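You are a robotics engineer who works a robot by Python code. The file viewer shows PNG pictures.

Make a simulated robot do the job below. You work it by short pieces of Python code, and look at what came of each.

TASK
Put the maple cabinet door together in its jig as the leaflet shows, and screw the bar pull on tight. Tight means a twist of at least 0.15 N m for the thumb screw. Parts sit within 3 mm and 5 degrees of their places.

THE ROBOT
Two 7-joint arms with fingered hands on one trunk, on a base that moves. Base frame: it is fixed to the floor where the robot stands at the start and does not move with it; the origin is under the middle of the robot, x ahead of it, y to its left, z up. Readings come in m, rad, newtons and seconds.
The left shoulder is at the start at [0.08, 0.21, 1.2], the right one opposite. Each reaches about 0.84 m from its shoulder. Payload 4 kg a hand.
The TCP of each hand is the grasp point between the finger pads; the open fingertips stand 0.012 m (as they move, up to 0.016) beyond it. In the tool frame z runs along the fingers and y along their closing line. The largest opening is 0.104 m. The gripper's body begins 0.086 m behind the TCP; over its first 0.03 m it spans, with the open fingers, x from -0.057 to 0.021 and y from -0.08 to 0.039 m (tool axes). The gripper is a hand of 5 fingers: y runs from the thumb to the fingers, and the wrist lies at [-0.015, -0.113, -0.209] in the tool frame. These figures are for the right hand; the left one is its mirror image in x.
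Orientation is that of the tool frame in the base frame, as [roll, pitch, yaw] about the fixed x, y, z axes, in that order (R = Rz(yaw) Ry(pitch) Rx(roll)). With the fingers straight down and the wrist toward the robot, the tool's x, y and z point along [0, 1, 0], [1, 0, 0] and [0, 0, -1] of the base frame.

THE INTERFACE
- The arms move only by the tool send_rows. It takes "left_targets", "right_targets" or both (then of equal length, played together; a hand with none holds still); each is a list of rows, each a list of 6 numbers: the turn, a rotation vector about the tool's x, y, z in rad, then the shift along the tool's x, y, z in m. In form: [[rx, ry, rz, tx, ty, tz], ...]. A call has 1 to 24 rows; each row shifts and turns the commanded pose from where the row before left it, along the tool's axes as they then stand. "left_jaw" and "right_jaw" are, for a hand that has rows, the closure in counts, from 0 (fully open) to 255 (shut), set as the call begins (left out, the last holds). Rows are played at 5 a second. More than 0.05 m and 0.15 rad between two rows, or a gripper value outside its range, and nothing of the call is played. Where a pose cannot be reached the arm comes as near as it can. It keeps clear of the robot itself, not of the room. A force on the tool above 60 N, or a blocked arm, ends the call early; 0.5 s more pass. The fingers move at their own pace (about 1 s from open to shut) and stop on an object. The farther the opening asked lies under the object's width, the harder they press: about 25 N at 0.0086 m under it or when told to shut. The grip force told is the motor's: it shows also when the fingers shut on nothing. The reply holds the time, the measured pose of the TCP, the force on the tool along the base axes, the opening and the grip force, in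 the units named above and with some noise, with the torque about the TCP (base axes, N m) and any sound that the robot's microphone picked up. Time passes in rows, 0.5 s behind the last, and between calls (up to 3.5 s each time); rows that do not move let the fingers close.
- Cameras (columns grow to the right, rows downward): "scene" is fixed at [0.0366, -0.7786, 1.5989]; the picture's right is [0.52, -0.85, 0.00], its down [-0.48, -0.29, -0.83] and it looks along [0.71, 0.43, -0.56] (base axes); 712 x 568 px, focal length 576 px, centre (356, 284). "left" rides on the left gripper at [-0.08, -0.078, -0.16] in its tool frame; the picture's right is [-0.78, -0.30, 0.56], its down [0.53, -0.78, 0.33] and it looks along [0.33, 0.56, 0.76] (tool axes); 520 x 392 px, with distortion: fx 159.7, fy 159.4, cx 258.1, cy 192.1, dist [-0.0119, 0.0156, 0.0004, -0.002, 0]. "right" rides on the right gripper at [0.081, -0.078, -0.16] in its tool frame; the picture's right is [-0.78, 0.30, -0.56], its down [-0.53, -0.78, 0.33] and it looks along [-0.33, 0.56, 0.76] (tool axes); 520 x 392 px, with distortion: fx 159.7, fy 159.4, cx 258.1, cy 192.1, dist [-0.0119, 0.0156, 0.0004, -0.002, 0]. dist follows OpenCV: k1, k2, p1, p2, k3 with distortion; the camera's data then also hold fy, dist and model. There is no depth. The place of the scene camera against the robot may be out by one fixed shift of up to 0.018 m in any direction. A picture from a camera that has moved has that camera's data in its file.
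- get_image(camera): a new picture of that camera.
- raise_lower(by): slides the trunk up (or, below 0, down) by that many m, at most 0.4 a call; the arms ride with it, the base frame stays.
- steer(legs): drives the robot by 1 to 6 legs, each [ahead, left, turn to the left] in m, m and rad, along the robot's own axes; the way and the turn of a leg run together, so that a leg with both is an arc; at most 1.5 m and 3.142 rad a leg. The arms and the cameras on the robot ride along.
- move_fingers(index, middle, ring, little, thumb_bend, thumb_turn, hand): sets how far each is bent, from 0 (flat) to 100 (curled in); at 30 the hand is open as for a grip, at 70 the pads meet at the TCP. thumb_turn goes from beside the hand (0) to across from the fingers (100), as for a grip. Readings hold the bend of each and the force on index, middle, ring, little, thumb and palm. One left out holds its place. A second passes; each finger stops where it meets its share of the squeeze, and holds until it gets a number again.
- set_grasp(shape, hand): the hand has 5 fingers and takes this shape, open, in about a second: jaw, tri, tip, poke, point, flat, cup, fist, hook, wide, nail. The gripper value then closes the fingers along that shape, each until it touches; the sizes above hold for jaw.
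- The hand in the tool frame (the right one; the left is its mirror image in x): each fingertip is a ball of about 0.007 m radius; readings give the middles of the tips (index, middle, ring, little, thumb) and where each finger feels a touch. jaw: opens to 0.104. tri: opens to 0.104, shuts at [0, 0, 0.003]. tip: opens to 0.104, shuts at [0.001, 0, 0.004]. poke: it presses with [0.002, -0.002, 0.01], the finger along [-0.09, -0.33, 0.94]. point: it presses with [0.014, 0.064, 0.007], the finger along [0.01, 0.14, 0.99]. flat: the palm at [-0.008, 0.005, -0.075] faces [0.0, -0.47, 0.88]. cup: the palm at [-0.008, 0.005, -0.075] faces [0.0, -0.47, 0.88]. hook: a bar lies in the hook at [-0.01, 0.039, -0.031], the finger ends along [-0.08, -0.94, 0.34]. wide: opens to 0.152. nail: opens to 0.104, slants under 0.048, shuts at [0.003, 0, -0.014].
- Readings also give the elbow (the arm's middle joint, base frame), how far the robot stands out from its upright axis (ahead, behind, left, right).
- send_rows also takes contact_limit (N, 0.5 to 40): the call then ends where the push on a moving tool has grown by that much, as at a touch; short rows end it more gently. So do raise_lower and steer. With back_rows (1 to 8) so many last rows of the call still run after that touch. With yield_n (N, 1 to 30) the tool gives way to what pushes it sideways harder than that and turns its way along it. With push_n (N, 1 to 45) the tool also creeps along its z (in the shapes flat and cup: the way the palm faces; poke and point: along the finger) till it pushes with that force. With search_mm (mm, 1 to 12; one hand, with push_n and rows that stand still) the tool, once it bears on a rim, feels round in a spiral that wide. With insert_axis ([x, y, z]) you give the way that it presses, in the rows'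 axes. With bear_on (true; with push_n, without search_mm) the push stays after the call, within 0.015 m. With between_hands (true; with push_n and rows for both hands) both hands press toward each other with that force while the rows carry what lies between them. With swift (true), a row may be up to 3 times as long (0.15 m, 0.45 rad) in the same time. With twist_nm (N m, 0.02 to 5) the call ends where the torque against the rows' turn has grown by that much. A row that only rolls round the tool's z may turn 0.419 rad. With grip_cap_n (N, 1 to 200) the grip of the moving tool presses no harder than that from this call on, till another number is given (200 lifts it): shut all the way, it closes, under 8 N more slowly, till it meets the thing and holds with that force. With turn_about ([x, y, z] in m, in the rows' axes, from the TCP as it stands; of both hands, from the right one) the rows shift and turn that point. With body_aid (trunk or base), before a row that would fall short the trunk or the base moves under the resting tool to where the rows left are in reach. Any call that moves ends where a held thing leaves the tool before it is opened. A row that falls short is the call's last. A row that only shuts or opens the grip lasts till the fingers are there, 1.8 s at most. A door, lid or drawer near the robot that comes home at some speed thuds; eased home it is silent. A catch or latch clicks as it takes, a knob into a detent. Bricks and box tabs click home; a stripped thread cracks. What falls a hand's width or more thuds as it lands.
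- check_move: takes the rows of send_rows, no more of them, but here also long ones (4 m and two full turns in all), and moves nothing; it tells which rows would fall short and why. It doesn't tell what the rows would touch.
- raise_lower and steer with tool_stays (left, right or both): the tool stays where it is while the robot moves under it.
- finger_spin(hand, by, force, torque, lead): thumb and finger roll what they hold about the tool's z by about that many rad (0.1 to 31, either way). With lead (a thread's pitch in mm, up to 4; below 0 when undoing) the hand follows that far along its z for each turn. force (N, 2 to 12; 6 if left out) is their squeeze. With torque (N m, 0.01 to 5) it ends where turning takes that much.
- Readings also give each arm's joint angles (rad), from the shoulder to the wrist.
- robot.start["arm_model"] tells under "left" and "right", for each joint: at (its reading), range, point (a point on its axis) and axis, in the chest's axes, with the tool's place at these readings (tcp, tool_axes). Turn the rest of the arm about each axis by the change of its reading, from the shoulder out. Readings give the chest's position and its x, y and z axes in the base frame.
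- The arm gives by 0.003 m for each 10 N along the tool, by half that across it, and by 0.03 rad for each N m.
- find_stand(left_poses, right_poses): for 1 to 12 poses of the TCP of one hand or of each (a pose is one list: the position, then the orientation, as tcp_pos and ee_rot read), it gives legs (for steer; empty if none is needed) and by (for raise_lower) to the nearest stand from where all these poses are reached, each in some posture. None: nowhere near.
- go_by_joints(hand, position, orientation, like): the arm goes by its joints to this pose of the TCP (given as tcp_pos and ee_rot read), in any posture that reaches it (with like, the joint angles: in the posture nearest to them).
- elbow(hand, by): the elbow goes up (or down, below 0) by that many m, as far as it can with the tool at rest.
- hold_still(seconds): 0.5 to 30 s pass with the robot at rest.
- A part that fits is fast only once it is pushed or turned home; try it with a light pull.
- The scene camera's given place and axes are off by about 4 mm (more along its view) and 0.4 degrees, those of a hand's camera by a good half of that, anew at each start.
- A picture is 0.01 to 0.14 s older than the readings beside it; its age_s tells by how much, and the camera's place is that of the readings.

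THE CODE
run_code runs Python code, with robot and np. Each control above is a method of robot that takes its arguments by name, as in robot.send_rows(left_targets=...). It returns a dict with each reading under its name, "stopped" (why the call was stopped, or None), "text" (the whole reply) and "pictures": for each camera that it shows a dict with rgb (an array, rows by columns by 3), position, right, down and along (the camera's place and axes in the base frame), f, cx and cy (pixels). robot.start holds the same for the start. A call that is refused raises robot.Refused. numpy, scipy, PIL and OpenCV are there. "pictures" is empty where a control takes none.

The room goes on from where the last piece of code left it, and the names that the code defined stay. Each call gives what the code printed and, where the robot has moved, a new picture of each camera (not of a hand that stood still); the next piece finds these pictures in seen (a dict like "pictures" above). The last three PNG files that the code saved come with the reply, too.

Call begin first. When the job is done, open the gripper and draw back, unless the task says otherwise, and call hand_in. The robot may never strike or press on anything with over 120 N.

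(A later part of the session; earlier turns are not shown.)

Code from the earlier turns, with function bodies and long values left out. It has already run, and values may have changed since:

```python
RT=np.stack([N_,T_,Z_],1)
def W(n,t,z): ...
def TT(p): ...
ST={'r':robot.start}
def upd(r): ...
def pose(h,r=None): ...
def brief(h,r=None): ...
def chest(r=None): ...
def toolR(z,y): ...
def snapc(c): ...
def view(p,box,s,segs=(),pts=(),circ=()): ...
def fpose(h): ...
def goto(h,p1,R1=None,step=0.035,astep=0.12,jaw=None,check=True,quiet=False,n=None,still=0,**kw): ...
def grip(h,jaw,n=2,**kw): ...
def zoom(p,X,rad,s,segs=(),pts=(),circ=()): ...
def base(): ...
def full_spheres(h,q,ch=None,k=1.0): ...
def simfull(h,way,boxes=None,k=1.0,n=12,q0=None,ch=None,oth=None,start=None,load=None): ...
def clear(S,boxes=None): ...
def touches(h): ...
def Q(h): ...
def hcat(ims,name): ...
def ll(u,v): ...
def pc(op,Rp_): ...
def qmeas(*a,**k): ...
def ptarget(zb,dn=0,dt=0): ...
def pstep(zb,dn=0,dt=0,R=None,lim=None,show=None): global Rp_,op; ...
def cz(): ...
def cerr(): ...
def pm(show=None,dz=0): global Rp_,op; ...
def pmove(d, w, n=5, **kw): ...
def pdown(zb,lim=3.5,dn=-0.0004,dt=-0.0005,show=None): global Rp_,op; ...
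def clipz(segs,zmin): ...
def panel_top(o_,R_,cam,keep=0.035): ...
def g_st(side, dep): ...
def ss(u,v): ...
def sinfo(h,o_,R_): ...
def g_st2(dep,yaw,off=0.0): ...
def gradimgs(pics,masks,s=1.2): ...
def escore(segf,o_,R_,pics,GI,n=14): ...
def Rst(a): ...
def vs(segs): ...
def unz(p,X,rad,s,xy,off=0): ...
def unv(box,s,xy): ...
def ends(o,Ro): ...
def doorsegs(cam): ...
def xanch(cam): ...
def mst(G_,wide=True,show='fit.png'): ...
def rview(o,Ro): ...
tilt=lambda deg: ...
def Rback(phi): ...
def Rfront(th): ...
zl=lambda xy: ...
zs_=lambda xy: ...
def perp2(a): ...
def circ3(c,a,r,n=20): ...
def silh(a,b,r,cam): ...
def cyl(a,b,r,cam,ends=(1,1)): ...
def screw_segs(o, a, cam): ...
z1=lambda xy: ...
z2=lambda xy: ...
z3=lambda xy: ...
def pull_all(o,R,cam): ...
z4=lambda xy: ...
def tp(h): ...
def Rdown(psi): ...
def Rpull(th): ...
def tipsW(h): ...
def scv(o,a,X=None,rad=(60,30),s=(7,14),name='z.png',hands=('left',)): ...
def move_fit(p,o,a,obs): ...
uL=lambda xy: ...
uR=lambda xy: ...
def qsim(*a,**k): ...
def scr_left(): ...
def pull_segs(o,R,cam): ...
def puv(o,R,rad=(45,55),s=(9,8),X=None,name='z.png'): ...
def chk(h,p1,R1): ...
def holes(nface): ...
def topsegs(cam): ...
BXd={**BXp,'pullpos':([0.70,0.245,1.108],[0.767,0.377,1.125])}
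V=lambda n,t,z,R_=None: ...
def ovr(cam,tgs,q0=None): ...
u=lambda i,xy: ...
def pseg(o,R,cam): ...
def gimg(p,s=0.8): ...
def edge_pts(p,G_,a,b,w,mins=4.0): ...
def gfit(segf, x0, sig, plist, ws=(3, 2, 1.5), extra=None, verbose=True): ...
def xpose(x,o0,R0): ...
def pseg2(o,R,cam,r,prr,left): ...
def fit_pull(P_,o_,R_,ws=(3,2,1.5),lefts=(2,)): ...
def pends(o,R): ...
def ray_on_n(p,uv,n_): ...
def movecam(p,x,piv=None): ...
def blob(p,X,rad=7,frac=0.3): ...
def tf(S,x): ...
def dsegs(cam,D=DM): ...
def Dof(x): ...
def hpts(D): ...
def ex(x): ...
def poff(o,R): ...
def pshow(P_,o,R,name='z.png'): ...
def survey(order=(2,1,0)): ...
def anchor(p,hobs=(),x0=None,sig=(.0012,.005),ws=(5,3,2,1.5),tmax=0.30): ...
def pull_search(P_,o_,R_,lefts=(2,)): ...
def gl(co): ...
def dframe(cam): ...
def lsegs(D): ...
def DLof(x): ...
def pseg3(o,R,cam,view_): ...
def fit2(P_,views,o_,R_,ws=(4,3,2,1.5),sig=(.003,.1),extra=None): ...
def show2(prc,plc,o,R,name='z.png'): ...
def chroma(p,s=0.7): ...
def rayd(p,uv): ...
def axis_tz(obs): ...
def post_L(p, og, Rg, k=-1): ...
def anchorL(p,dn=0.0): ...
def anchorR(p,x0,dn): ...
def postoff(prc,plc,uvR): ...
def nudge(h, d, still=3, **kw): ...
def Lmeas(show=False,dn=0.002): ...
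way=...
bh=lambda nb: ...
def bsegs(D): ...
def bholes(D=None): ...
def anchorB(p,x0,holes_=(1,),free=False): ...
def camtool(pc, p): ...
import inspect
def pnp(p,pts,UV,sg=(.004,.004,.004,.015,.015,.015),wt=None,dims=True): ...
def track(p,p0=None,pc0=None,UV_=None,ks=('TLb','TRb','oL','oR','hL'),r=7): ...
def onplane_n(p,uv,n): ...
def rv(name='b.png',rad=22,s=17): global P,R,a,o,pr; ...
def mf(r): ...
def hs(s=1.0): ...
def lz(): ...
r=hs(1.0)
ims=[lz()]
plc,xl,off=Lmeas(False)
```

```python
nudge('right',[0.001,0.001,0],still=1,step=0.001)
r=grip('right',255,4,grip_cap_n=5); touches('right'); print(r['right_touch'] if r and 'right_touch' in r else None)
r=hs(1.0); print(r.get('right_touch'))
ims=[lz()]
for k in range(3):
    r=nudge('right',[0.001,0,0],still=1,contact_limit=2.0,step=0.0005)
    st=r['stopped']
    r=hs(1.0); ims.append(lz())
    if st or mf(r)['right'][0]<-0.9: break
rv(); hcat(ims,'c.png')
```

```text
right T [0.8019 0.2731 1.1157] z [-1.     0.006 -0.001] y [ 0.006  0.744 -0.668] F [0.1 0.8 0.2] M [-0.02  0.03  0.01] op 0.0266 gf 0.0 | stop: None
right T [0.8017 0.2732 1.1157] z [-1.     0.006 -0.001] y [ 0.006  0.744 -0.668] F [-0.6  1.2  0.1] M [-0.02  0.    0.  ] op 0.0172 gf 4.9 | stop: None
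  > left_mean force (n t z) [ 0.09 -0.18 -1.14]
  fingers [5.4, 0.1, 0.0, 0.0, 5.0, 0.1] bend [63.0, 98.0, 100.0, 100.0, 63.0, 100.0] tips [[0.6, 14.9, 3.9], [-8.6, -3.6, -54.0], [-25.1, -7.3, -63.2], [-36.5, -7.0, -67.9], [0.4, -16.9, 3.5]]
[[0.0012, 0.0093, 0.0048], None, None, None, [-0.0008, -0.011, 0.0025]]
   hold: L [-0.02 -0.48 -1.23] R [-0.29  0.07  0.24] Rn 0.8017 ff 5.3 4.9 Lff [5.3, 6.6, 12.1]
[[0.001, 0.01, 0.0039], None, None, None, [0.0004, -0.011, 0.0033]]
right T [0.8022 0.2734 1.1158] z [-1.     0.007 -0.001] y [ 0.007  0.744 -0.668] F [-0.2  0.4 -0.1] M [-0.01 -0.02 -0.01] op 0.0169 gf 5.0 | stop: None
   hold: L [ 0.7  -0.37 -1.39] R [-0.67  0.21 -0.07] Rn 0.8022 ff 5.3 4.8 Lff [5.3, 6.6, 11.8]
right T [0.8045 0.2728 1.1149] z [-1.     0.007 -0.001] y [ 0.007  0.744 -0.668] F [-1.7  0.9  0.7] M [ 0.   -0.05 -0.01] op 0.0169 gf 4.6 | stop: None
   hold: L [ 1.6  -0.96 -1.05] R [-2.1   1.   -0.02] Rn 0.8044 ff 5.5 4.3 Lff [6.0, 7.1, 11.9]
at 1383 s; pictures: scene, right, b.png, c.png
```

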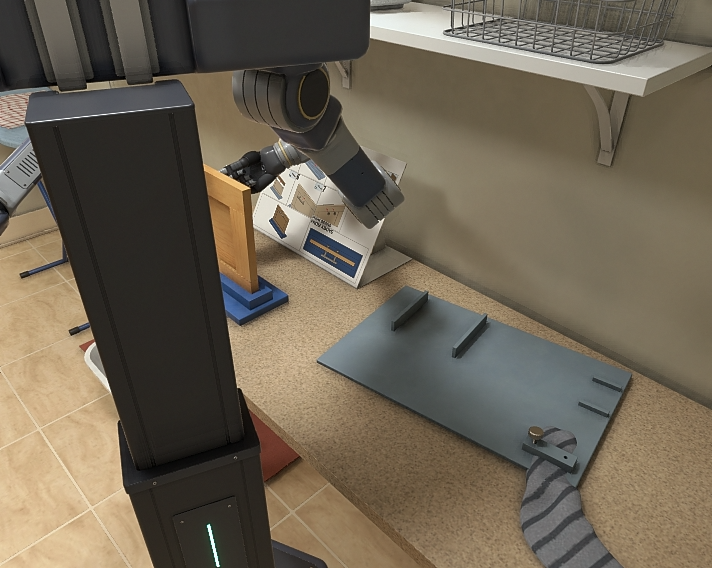

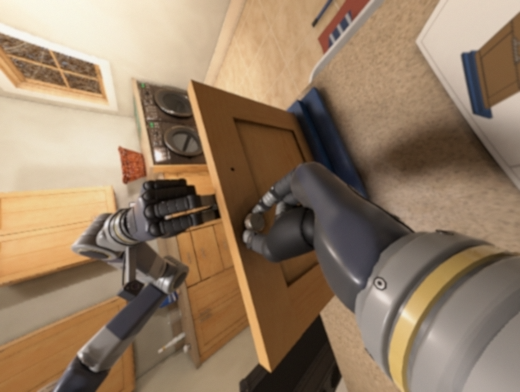

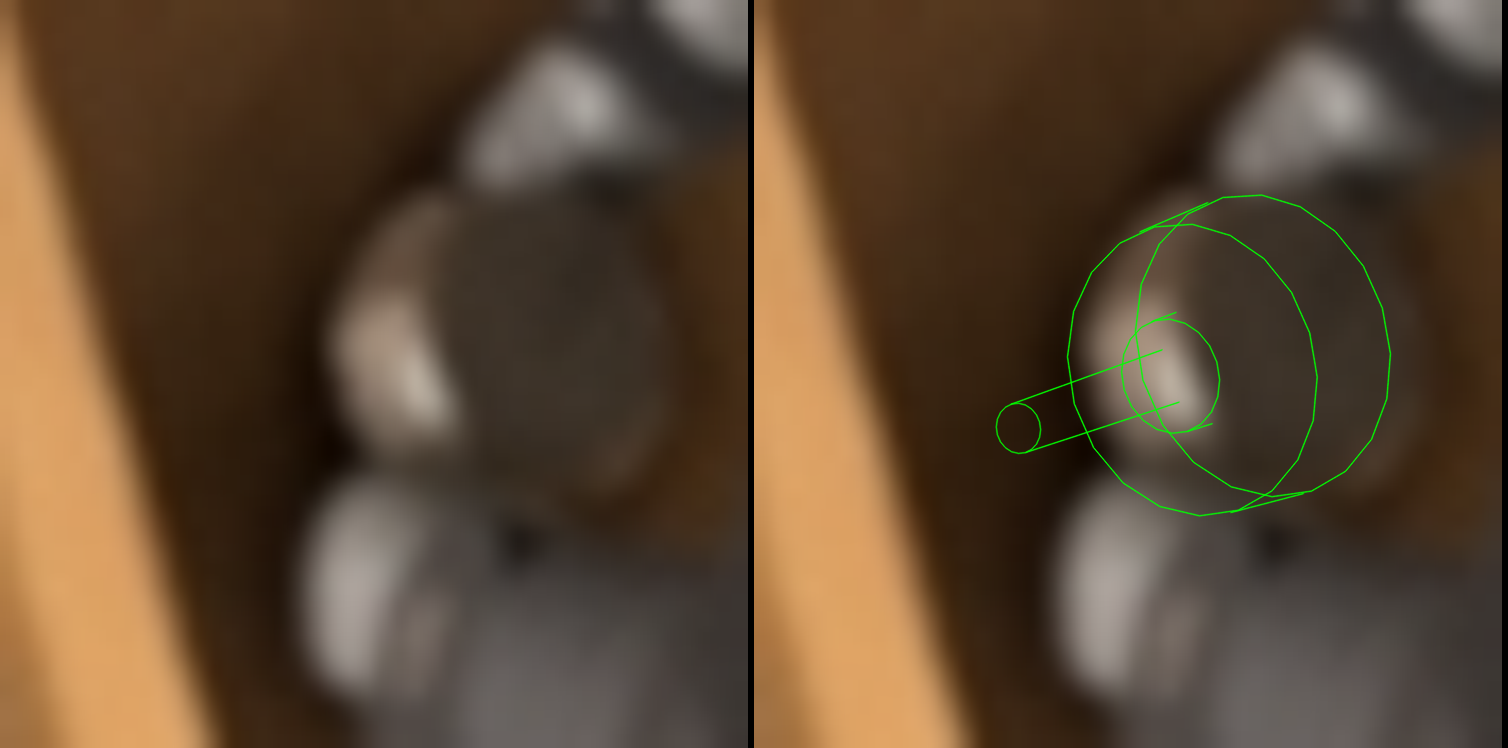

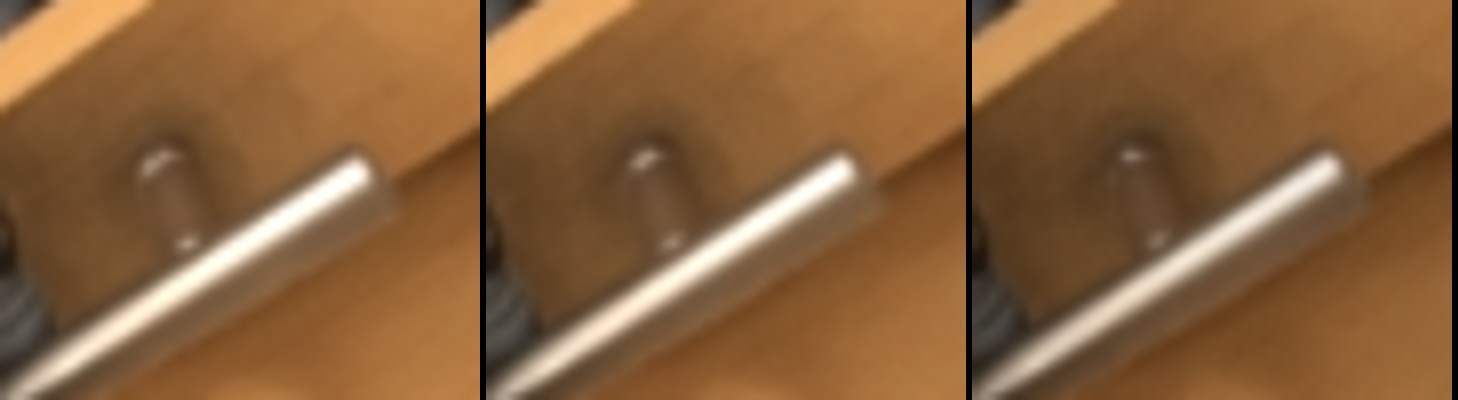

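```python
nudge('right',[-0.0022,0,0],still=1,step=0.0008); r=hs(1.0)
def spin(by,force=5,torque=0.06,lead=0.7):
    kw=dict(hand='right',by=by,force=force,torque=torque)
    if lead is not None: kw['lead']=lead
    r=upd(robot.finger_spin(**kw))
    print('  spin:',[l for l in r['text'].split('\n') if not l.startswith(('left_','right_','trunk','robot x','stands','chest'))],'| stop',r['stopped'])
    brief('right'); return r
r=spin(15.0)
r=hs(1.0)
rv(); ims=[lz()]; hcat(ims,'c.png')
plc,xl,off=Lmeas(False); print(xl,off)
```

```text
right T [0.8029 0.2725 1.1153] z [-1.     0.005 -0.003] y [ 0.006  0.744 -0.668] F [-0.3  0.3 -0.4] M [-0.01  0.01  0.02] op 0.0174 gf 4.9 | stop: None
   hold: L [-0.29 -0.43 -1.2 ] R [-0.29 -0.05 -0.15] Rn 0.8030 ff 4.9 4.8 Lff [5.7, 6.5, 13.1]
  spin: ['time: 1438.4', 'fingers rolled: 13.875', 'strokes: 21', 'stopped: the twist at the wrist rose to the torque asked for'] | stop the twist at the wrist rose to the torque asked for
right T [0.8017 0.2713 1.117 ] z [-1.     0.009  0.005] y [ 0.004  0.766 -0.643] F [0.2 0.9 0.9] M [-0.03 -0.02  0.05] op 0.0397 gf 0.0 | stop: the twist at the wrist rose to the torque asked for
   hold: L [-0.97 -0.37 -2.01] R [ 1.11 -0.11  0.31] Rn 0.8008 ff 0.0 1.1 Lff [6.0, 4.8, 12.4]
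   xL [ 2.2  0.3 -0.3  2.5 16.   1.9]
   post R across left view mm [0.2 0.5 0.3 0.5]
[ 0.0022  0.0003 -0.0003  0.0025  0.016   0.0019] 0.43048841316450787
at 1439 s; pictures: scene, right, b.png, c.png
```

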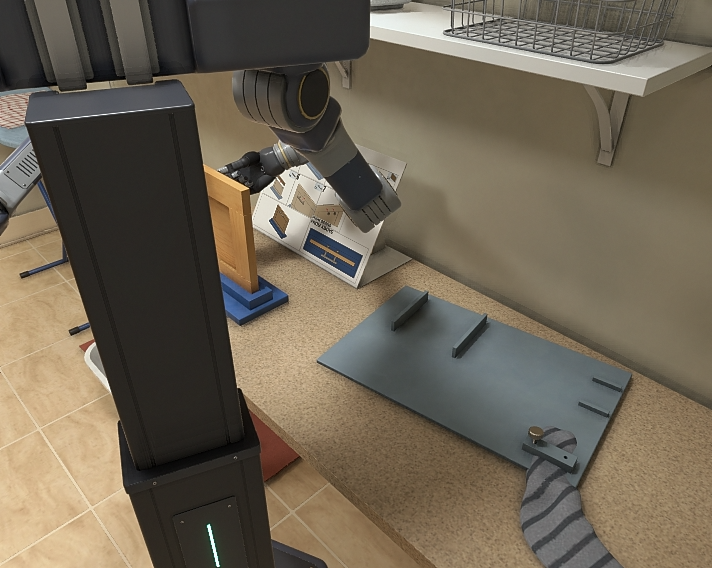

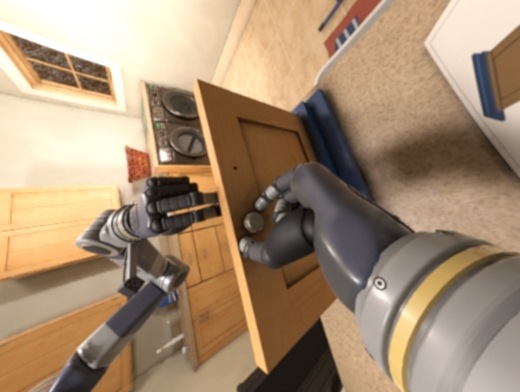

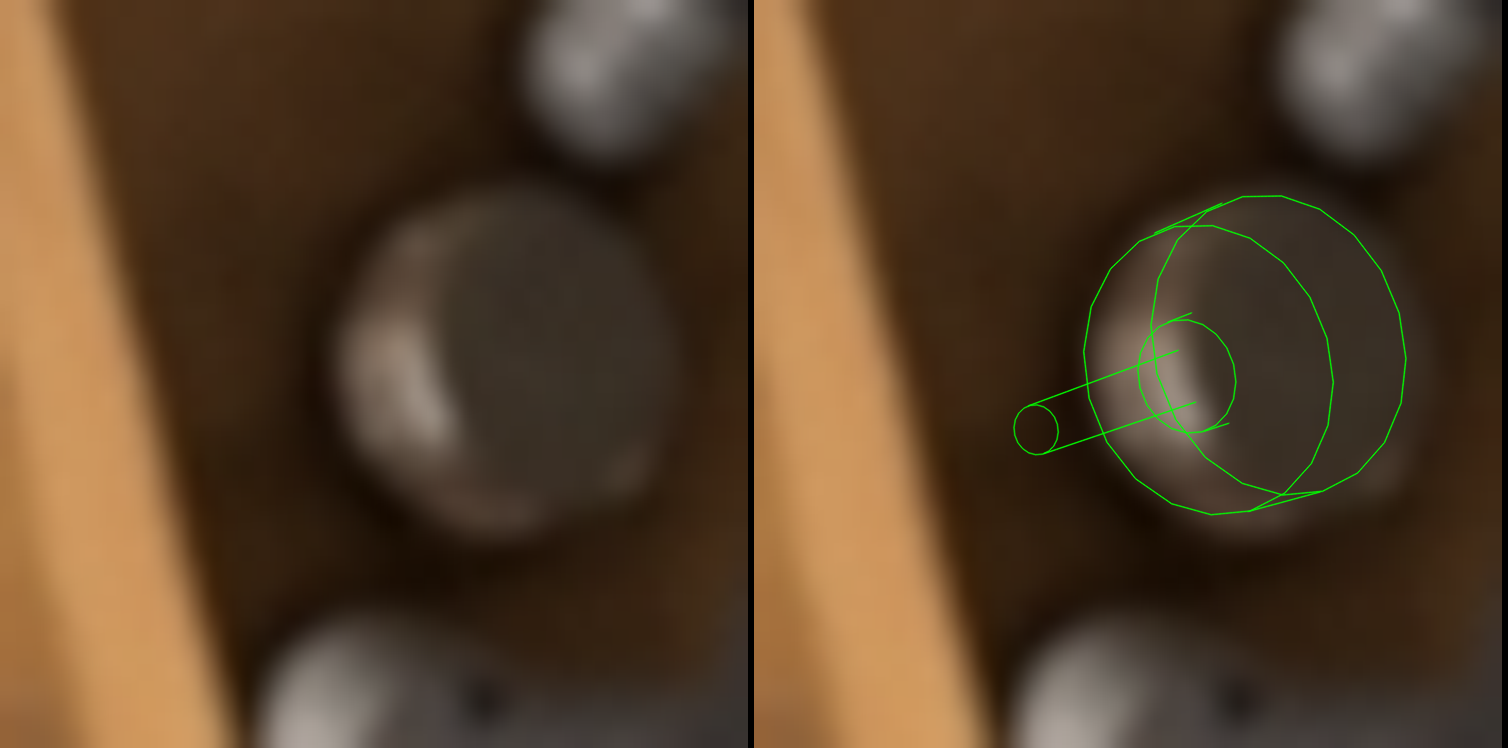

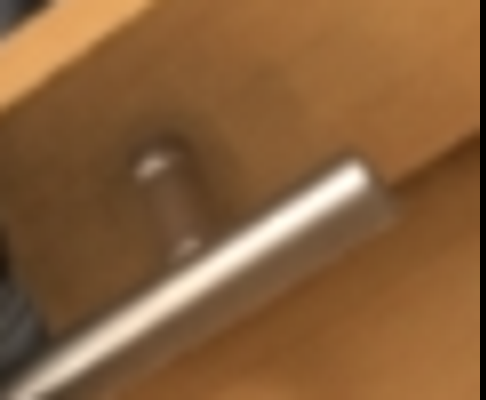

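```python
nudge('right',[0.002,0,-0.001],still=1,step=0.0008); r=hs(1.0); print(r['right_fingertips'], r.get('right_touch'))
r=spin(-1.5,force=8,torque=0.2,lead=None)
r=hs(1.5)
rv(); ims=[lz()]; hcat(ims,'c.png')
plc,xl,off=Lmeas(False); print(xl,off)
```

```text
right T [0.8025 0.2719 1.1155] z [-1.     0.004  0.004] y [-0.     0.767 -0.642] F [-0.4 -1.2  0.4] M [-0.05  0.03 -0.02] op 0.0397 gf 0.0 | stop: None
   hold: L [-0.13 -0.22 -1.16] R [ 0.13 -0.16  0.08] Rn 0.8025 ff 0.0 0.1 Lff [6.8, 5.1, 12.4]
[[0.0002, 0.0272, 0.0044], [-0.0077, -0.0039, -0.0475], [-0.0251, -0.0064, -0.0553], [-0.0355, -0.0085, -0.0623], [-0.0005, -0.0273, 0.0033]] None
  spin: ['time: 1454.7', 'fingers rolled: -1.466', 'strokes: 5'] | stop None
right T [0.8024 0.2714 1.1156] z [-1.     0.004  0.004] y [-0.     0.767 -0.642] F [-0.6 -0.1 -0.8] M [ 0.    0.   -0.03] op 0.0283 gf 0.0 | stop: None
   hold: L [ 0.27  0.04 -1.43] R [-0.11  0.11  0.05] Rn 0.8025 ff 0.0 0.0 Lff [5.8, 5.7, 12.2]
   xL [ 2.4  0.3 -0.1  3.1 19.3  2.3]
   post R across left view mm [-0.3 -0.2 -0.2 -0.4]
[ 0.0024  0.0003 -0.0001  0.0031  0.0193  0.0023] -0.2828858669987933
at 1456 s; pictures: scene, right, b.png, c.png
```

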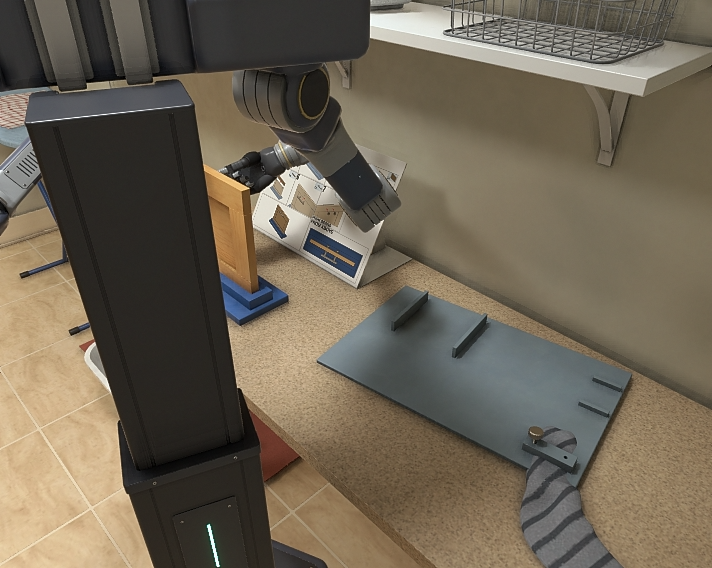

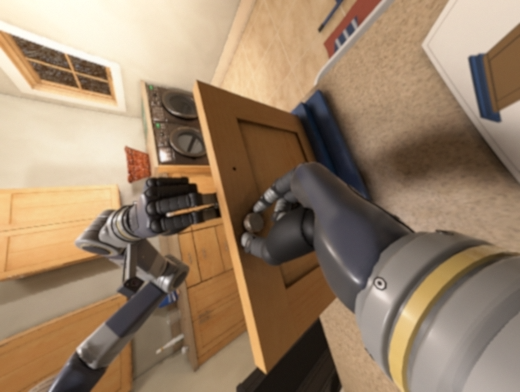

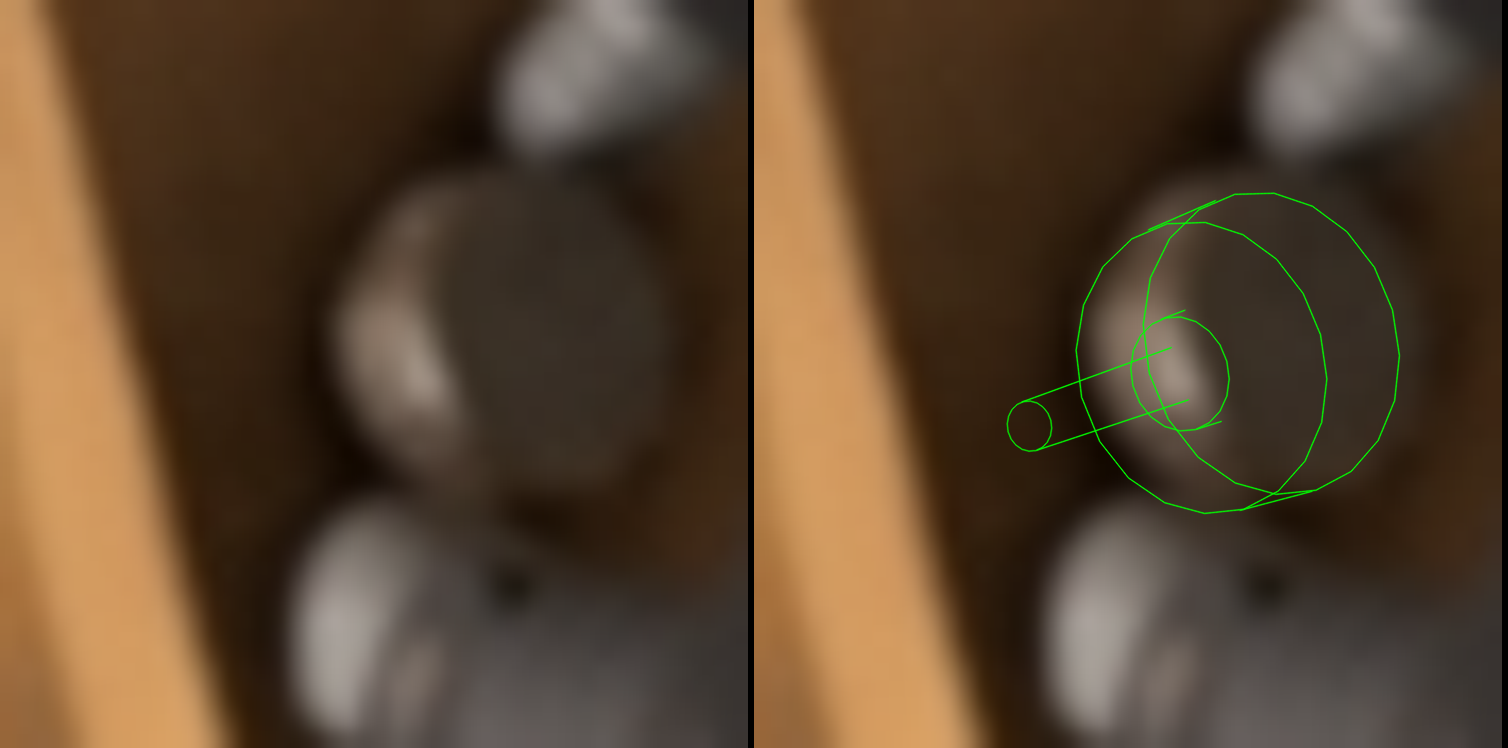

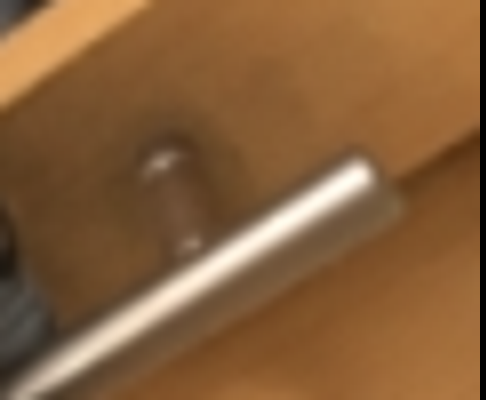

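```python
PA=fpose('right'); qA=np.array(Q('right')); print(TT(PA[0]),qA)
r=grip('right',165,3,grip_cap_n=6)
r=nudge('right',[0.034,0,0],still=1,step=0.004,contact_limit=3)
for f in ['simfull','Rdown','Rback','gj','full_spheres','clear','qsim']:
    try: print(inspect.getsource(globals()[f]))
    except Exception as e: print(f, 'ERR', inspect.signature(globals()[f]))
print(BXd)
```

```text
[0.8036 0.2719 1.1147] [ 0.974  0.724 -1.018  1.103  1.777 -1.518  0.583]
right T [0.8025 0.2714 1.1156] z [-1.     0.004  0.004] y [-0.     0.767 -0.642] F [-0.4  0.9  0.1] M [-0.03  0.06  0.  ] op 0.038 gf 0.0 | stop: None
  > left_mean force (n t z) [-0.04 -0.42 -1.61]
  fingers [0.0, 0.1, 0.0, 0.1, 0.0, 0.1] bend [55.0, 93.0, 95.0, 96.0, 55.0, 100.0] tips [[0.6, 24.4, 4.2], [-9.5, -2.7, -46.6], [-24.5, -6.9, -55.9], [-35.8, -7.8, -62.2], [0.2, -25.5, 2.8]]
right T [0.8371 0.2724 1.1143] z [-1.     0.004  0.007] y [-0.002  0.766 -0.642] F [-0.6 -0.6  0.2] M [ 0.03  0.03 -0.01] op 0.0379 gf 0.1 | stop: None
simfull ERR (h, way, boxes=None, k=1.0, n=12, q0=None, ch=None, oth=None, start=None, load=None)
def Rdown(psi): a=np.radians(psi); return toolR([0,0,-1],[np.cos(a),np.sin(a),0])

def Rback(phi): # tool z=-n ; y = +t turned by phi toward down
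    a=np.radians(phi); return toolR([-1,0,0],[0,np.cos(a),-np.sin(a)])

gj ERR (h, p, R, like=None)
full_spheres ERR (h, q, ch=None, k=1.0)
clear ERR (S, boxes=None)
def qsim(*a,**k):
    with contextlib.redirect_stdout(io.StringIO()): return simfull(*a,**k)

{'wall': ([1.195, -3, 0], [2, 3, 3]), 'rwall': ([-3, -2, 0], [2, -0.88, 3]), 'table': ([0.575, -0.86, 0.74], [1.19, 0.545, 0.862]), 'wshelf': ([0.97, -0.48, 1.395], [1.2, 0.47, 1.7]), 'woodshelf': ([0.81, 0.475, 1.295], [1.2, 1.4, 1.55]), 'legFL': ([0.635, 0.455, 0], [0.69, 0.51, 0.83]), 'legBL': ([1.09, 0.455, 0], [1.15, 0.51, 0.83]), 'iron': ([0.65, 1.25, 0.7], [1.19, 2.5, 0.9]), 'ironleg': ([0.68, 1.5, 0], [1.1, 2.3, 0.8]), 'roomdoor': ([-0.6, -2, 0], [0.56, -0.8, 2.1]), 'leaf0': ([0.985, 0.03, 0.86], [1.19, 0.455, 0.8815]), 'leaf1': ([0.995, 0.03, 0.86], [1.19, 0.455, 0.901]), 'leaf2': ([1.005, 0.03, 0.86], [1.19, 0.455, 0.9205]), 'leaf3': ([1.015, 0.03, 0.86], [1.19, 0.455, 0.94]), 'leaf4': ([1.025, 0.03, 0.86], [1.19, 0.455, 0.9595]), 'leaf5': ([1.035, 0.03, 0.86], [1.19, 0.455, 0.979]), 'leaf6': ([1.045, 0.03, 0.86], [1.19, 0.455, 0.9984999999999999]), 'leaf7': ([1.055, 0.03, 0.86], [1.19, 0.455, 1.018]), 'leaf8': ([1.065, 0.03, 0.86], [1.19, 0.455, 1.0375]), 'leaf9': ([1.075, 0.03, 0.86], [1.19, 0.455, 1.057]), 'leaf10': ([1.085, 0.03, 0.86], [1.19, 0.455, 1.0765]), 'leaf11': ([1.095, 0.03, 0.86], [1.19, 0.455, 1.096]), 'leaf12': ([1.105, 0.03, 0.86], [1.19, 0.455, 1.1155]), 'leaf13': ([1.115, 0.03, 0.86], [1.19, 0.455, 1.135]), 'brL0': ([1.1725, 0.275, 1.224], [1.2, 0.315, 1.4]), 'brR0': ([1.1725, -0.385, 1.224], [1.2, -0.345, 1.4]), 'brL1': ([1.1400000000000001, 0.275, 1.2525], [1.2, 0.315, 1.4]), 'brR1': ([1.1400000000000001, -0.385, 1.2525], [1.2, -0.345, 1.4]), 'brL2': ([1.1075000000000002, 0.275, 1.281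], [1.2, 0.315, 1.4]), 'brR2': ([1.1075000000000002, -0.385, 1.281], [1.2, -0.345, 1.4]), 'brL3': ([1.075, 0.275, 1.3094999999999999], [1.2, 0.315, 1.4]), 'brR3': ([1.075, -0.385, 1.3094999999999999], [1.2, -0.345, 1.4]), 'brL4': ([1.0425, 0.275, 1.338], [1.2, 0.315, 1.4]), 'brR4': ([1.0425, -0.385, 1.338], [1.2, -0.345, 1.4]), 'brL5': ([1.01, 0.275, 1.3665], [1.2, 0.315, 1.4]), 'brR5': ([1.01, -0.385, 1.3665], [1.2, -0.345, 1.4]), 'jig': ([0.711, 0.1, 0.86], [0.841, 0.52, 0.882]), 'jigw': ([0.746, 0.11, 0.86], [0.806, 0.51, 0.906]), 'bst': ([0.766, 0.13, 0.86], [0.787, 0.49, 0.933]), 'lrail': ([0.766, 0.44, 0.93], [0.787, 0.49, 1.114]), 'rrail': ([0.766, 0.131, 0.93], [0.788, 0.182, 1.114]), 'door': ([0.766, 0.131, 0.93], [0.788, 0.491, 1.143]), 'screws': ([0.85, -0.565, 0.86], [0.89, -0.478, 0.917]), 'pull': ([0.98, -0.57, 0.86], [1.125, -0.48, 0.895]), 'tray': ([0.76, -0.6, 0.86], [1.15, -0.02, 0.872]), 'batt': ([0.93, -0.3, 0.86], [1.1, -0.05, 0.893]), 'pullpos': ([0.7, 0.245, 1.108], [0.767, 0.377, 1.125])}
at 1459 s; pictures: scene, right
```

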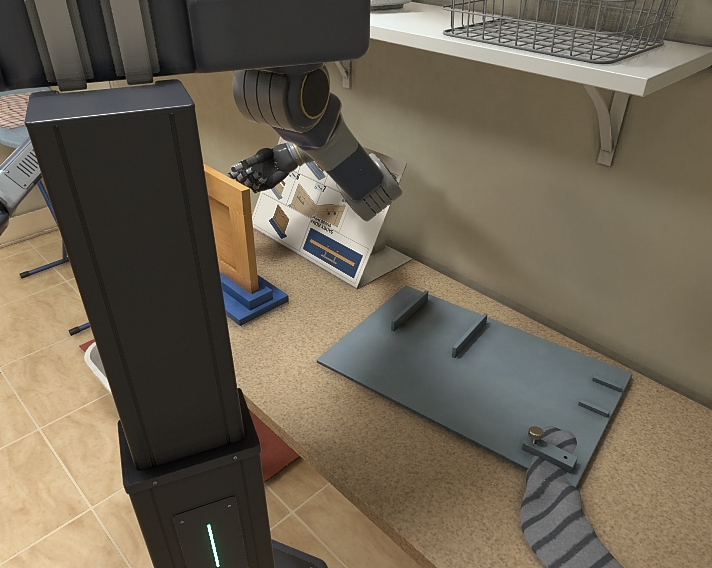

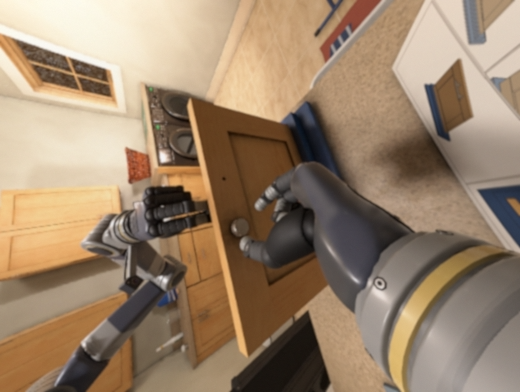

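```python
try:
    for w_ in way: print(np.round(TT(w_[0]),3), np.round(RT.T@w_[1][:,2],2), np.round(RT.T@w_[1][:,1],2))
except Exception as e: print('way',e)
print(Q('right'), base(), chest())
Rm1=toolR([-0.5,0.15,-0.85],[0.2,1,0])
wayB=[(W(0.86,0.23,1.14),Rback(42)),(W(0.90,0.18,1.14),Rm1),(W(0.92,0.05,1.12),Rdown(45)),(W(0.96,-0.15,1.06),Rdown(-10)),(W(0.92,-0.35,1.02),Rdown(-45)),(W(0.8665,-0.4954,0.98),Rdown(-70))]
out=simfull('right',wayB,boxes=BXd)
print(out)
print('hole L pose'); out=simfull('right',[(W(0.837,0.348,1.115),Rback(42)),(W(0.803,0.348,1.115),Rback(42))],boxes=BXd); print(out)
```

```text
[0.921 0.262 1.122] [ 0.39  0.26 -0.88] [0.13 0.93 0.33]
[0.9  0.27 1.13] [-0.5   0.15 -0.85] [0.03 0.99 0.16]
[0.847 0.273 1.129] [-1.  0.  0.] [ 0.    0.74 -0.67]
[0.837 0.273 1.119] [-1.  0.  0.] [ 0.    0.74 -0.67]
[ 0.941  0.792 -0.974  0.962  1.81  -1.574  0.51 ] [ 0.4694 -0.1218  1.2   ] (array([ 0.4223, -0.2384,  1.4012]), array([[ 0.5898, -0.8076,  0.0025],
       [ 0.8076,  0.5898,  0.0018],
       [-0.0029,  0.001 ,  1.    ]]))
  sim [ 1.07  0.81 -0.98  1.05  1.8  -1.68  0.58] clear (0.022, 'leaf13') other 0.053 err 0.0001 jm 0.32
  sim [ 1.49  0.68 -1.08  1.75  1.32 -1.44 -0.06] clear (0.033, 'wshelf') other 0.063 err 0.0000 jm 0.34
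  sim [ 1.87  0.04 -1.17  2.35  0.2  -1.73 -0.18] clear (0.02, 'wshelf') other 0.119 err 0.0001 jm 0.00
  sim [ 1.87 -0.33 -0.44  2.31 -0.07 -1.37 -0.13] clear (0.084, 'leaf9') other 0.220 err 0.0001 jm 0.00
  sim [ 1.87 -0.16  0.16  2.08  0.04 -1.27 -0.03] clear (0.122, 'screws') other 0.220 err 0.0001 jm 0.00
  sim [ 1.87  0.11  0.52  1.71 -0.07 -1.16  0.03] clear (0.049, 'screws') other 0.255 err 0.0000 jm 0.00
(array([ 1.8675,  0.106 ,  0.5152,  1.7078, -0.073 , -1.1557,  0.031 ]), array([[0.022 , 0.0532, 0.0001, 0.3223],
       [0.033 , 0.0632, 0.    , 0.3388],
       [0.02  , 0.1191, 0.0001, 0.    ],
       [0.084 , 0.22  , 0.0001, 0.    ],
       [0.122 , 0.2203, 0.0001, 0.    ],
       [0.049 , 0.2546, 0.    , 0.    ]]))
hole L pose
  sim [ 0.63  0.98 -0.91  0.57  1.89 -1.53  0.43] clear (0.023, 'leaf13') other 0.024 err 0.0002 jm 0.44
  sim [ 0.66  0.9  -0.94  0.75  1.86 -1.46  0.52] clear (0.001, 'door') other -0.007 err 0.0000 jm 0.49
(array([ 0.6623,  0.9019, -0.9384,  0.7495,  1.8612, -1.4554,  0.5216]), array([[ 0.023 ,  0.0237,  0.0002,  0.4386],
       [ 0.001 , -0.0069,  0.    ,  0.4878]]))
at 1459 s; pictures: none, as the robot has not moved
```

```python
BXe=dict(BXd); BXe.pop('pull'); BXe['headA']=([0.786,0.26,1.104],[0.804,0.285,1.13])
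Rm2=toolR([-0.6,0.45,-0.65],[0.5,0.85,0])
c1=[(W(0.84,0.25,1.125),Rback(42)),(W(0.85,0.22,1.11),Rm2),(W(0.88,0.12,1.05),toolR([-0.2,0.4,-0.9],[0.8,0.6,0])),(W(0.92,0.0,1.02),Rdown(10)),(W(0.94,-0.15,1.01),Rdown(-20)),(W(0.91,-0.35,1.0),Rdown(-45)),(W(0.8665,-0.4954,0.99),Rdown(-60))]
c2=[(W(0.85,0.26,1.12),toolR([-0.85,0.4,-0.3],[0.3,0.85,-0.3])),(W(0.87,0.2,1.08),toolR([-0.5,0.6,-0.6],[0.7,0.7,0])),(W(0.89,0.08,1.02),toolR([-0.1,0.55,-0.8],[0.9,0.3,0])),(W(0.92,-0.05,1.0),toolR([0,0.35,-0.9],[1,-0.1,0])),(W(0.93,-0.2,1.0),Rdown(-25)),(W(0.90,-0.37,1.0),Rdown(-45)),(W(0.8665,-0.4954,0.99),Rdown(-60))]
for c in (c1,c2):
    print('--'); out=simfull('right',c,boxes=BXe)
```

```text
--
  sim [ 1.01  0.79 -0.99  1.03  1.79 -1.62  0.57] clear (0.024, 'leaf13') other 0.050 err 0.0001 jm 0.39
  sim [ 1.72  0.2  -1.23  1.87  1.05 -1.27  0.11] clear (0.016, 'rrail') other 0.052 err 0.0001 jm 0.14
  sim [ 1.75 -0.52 -0.76  2.16  0.36 -1.32 -0.42] clear (0.017, 'rrail') other 0.083 err 0.0001 jm 0.00
  sim [ 1.79 -0.69 -0.76  2.23 -0.33 -1.04 -0.21] clear (0.058, 'door') other 0.156 err 0.0000 jm 0.08
  sim [ 1.87 -0.54 -0.43  2.23 -0.23 -1.08  0.02] clear (0.062, 'leaf5') other 0.154 err 0.0000 jm 0.00
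  sim [ 1.87 -0.22  0.18  2.04  0.07 -1.19 -0.05] clear (0.097, 'batt') other 0.182 err 0.0000 jm 0.00
  sim [ 1.87  0.14  0.6   1.72  0.07 -1.21 -0.24] clear (0.06, 'screws') other 0.243 err 0.0000 jm 0.00
--
  sim [ 1.35  0.44 -1.03  1.54  1.43 -1.24  0.41] clear (0.02, 'door') other 0.058 err 0.0000 jm 0.47
  sim [ 1.79 -0.2  -0.96  1.9   0.84 -1.35 -0.11] clear (0.02, 'door') other 0.074 err 0.0000 jm 0.08
  sim [ 1.75 -0.69 -0.45  2.12  0.59 -1.12 -0.5 ] clear (0.026, 'rrail') other 0.133 err 0.0000 jm 0.08
  sim [ 1.87 -0.66 -0.32  2.2   0.34 -1.09 -0.33] clear (0.064, 'leaf4') other 0.150 err 0.0002 jm 0.00
  sim [ 1.87 -0.51 -0.23  2.2  -0.08 -1.06 -0.05] clear (0.085, 'batt') other 0.160 err 0.0000 jm 0.00
  sim [ 1.87 -0.18  0.27  2.02  0.14 -1.2  -0.14] clear (0.089, 'screws') other 0.186 err 0.0000 jm 0.00
  sim [ 1.87  0.14  0.6   1.72  0.07 -1.21 -0.24] clear (0.06, 'screws') other 0.250 err 0.0000 jm 0.00
at 1459 s; pictures: none, as the robot has not moved
```

```python
c3=[(W(0.87,0.25,1.125),toolR([-0.85,0.1,-0.5],[0.1,0.9,-0.3])),(W(0.90,0.2,1.115),Rm1),(W(0.915,0.1,1.08),toolR([-0.15,0.2,-0.95],[0.55,0.85,0])),(W(0.94,-0.02,1.05),Rdown(25)),(W(0.95,-0.17,1.03),Rdown(-12)),(W(0.91,-0.35,1.01),Rdown(-45)),(W(0.8665,-0.4954,0.99),Rdown(-60))]
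out=simfull('right',c3,boxes=BXe)
```

```text
sim [ 1.18  0.74 -1.01  1.35  1.55 -1.41  0.2 ] clear (0.027, 'leaf13') other 0.058 err 0.0002 jm 0.45
  sim [ 1.44  0.66 -1.11  1.68  1.28 -1.37 -0.09] clear (0.057, 'door') other 0.074 err 0.0002 jm 0.43
  sim [ 1.87 -0.07 -1.01  2.13  0.53 -1.58 -0.43] clear (0.058, 'wshelf') other 0.111 err 0.0001 jm 0.00
  sim [ 1.87 -0.44 -0.72  2.28  0.01 -1.36 -0.51] clear (0.057, 'leaf7') other 0.205 err 0.0001 jm 0.00
  sim [ 1.87 -0.41 -0.31  2.26  0.   -1.23 -0.21] clear (0.065, 'leaf7') other 0.195 err 0.0000 jm 0.00
  sim [ 1.87 -0.2   0.18  2.07  0.07 -1.23 -0.05] clear (0.111, 'batt') other 0.204 err 0.0001 jm 0.00
  sim [ 1.87  0.14  0.6   1.72  0.07 -1.21 -0.24] clear (0.06, 'screws') other 0.246 err 0.0000 jm 0.00
at 1459 s; pictures: none, as the robot has not moved
```

```python
def follow(h,way,boxes,minc=0.012,cl=6,step=0.02,astep=0.08):
    for p_,R_w in way:
        o_=qsim(h,[(p_,R_w)],boxes=boxes)
        if o_[1][:,0].min()<minc or o_[1][:,2].max()>0.003: print('NOT MOVED',o_); return False
        r=goto(h,p_,R_w,step=step,astep=astep,contact_limit=cl)
        print('    q',np.round(Q(h),2),'clear',clear(full_spheres(h,np.array(Q(h))),boxes),'Lff',[ST['left_finger forces'][i] for i in(0,1,4)] if 'left_finger forces' in ST else '', 'Lp',np.round(TT(pose('left')[0]),4),'ch',round(float(chest()[0][2]),3))
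        if r and r.get('stopped'): print('STOP',r['stopped']); return False
    return True
follow('right',c3[:4],BXe)
```

```text
right T [0.8701 0.2496 1.1253] z [-0.858  0.106 -0.502] y [ 0.251  0.94  -0.232] F [-0.1  0.7 -0.4] M [-0.03 -0.01 -0.01] op 0.0379 gf 0.2 | stop: None
    q [ 1.2   0.74 -1.03  1.37  1.56 -1.4   0.21] clear (0.052, 'door') Lff  Lp [0.7375 0.3122 1.1205] ch 1.402
right T [0.9009 0.2    1.1154] z [-0.497  0.148 -0.855] y [0.221 0.974 0.041] F [0.6 0.4 0.3] M [-0.01 -0.   -0.01] op 0.0379 gf 0.1 | stop: None
    q [ 1.46  0.67 -1.13  1.69  1.29 -1.36 -0.08] clear (0.055, 'wshelf') Lff  Lp [0.7374 0.3122 1.1207] ch 1.402
right T [0.9141 0.1009 1.0779] z [-0.158  0.209 -0.965] y [0.553 0.829 0.089] F [ 0.9  0.9 -0.5] M [-0.02 -0.03  0.02] op 0.0379 gf 0.1 | stop: None
    q [ 1.88 -0.08 -1.01  2.13  0.54 -1.59 -0.44] clear (0.09, 'leaf9') Lff  Lp [0.7368 0.3124 1.1207] ch 1.4
right T [ 0.9386 -0.0199  1.0521] z [ 0.    -0.007 -1.   ] y [ 0.908  0.419 -0.003] F [ 0.9  0.1 -0.4] M [-0.04  0.01  0.01] op 0.0379 gf 0.1 | stop: None
    q [ 1.5  -0.35 -0.47  2.3   0.04 -1.37 -0.34] clear (0.066, 'leaf7') Lff  Lp [0.737  0.3113 1.1219] ch 1.4
at 1475 s; pictures: scene, right
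```

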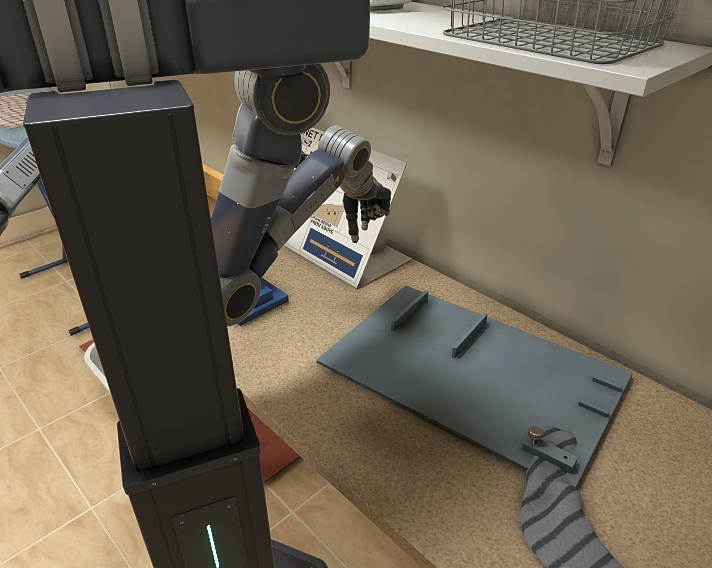

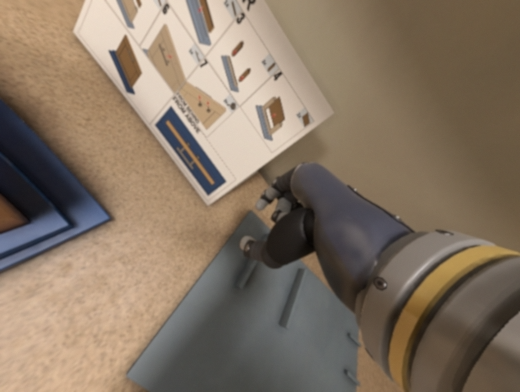

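```python
follow('right',c3[4:],BXe)
oB=W(0.8665,-0.4954,0.914); aB=RT@np.array([-0.005,-0.117,-0.993]); aB/=np.linalg.norm(aB)
pr=snapc('right'); ps=snapc('scene'); PB=[pr]
hcat([zoom(pr,oB+aB*0.015,22,17,segs=screw_segs(oB,aB,pr['position'])),zoom(ps,oB+aB*0.015,22,17,segs=screw_segs(oB,aB,ps['position']))],'b.png')
hcat([zoom(pr,oB+aB*0.015,22,17),zoom(ps,oB+aB*0.015,22,17)],'a.png')
```

```text
right T [ 0.95   -0.1706  1.0281] z [-0.     0.006 -1.   ] y [ 0.98  -0.201 -0.002] F [-0.4  0.4  1. ] M [-0.02  0.03  0.01] op 0.0379 gf 0.1 | stop: None
    q [ 1.55 -0.39 -0.06  2.26  0.04 -1.23 -0.1 ] clear (0.123, 'batt') Lff  Lp [0.737  0.3113 1.122 ] ch 1.4
right T [ 0.907  -0.3507  1.0105] z [ 0.003 -0.    -1.   ] y [ 0.705 -0.71   0.003] F [ 0.1 -0.3  0. ] M [-0.05 -0.01 -0.01] op 0.0379 gf 0.0 | stop: None
    q [ 1.56 -0.23  0.45  2.08  0.1  -1.23  0.01] clear (0.11, 'screws') Lff  Lp [0.7373 0.3112 1.1219] ch 1.401
right T [ 0.8651 -0.4962  0.992 ] z [-0.002 -0.003 -1.   ] y [ 0.501 -0.865  0.002] F [-0.8 -1.2 -0.6] M [-0.04 -0.02  0.02] op 0.0379 gf 0.1 | stop: None
    q [ 1.57  0.18  0.95  1.73  0.04 -1.22 -0.32] clear (0.062, 'screws') Lff  Lp [0.7375 0.3112 1.122 ] ch 1.401
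at 1496 s; pictures: scene, right, b.png, a.png
```

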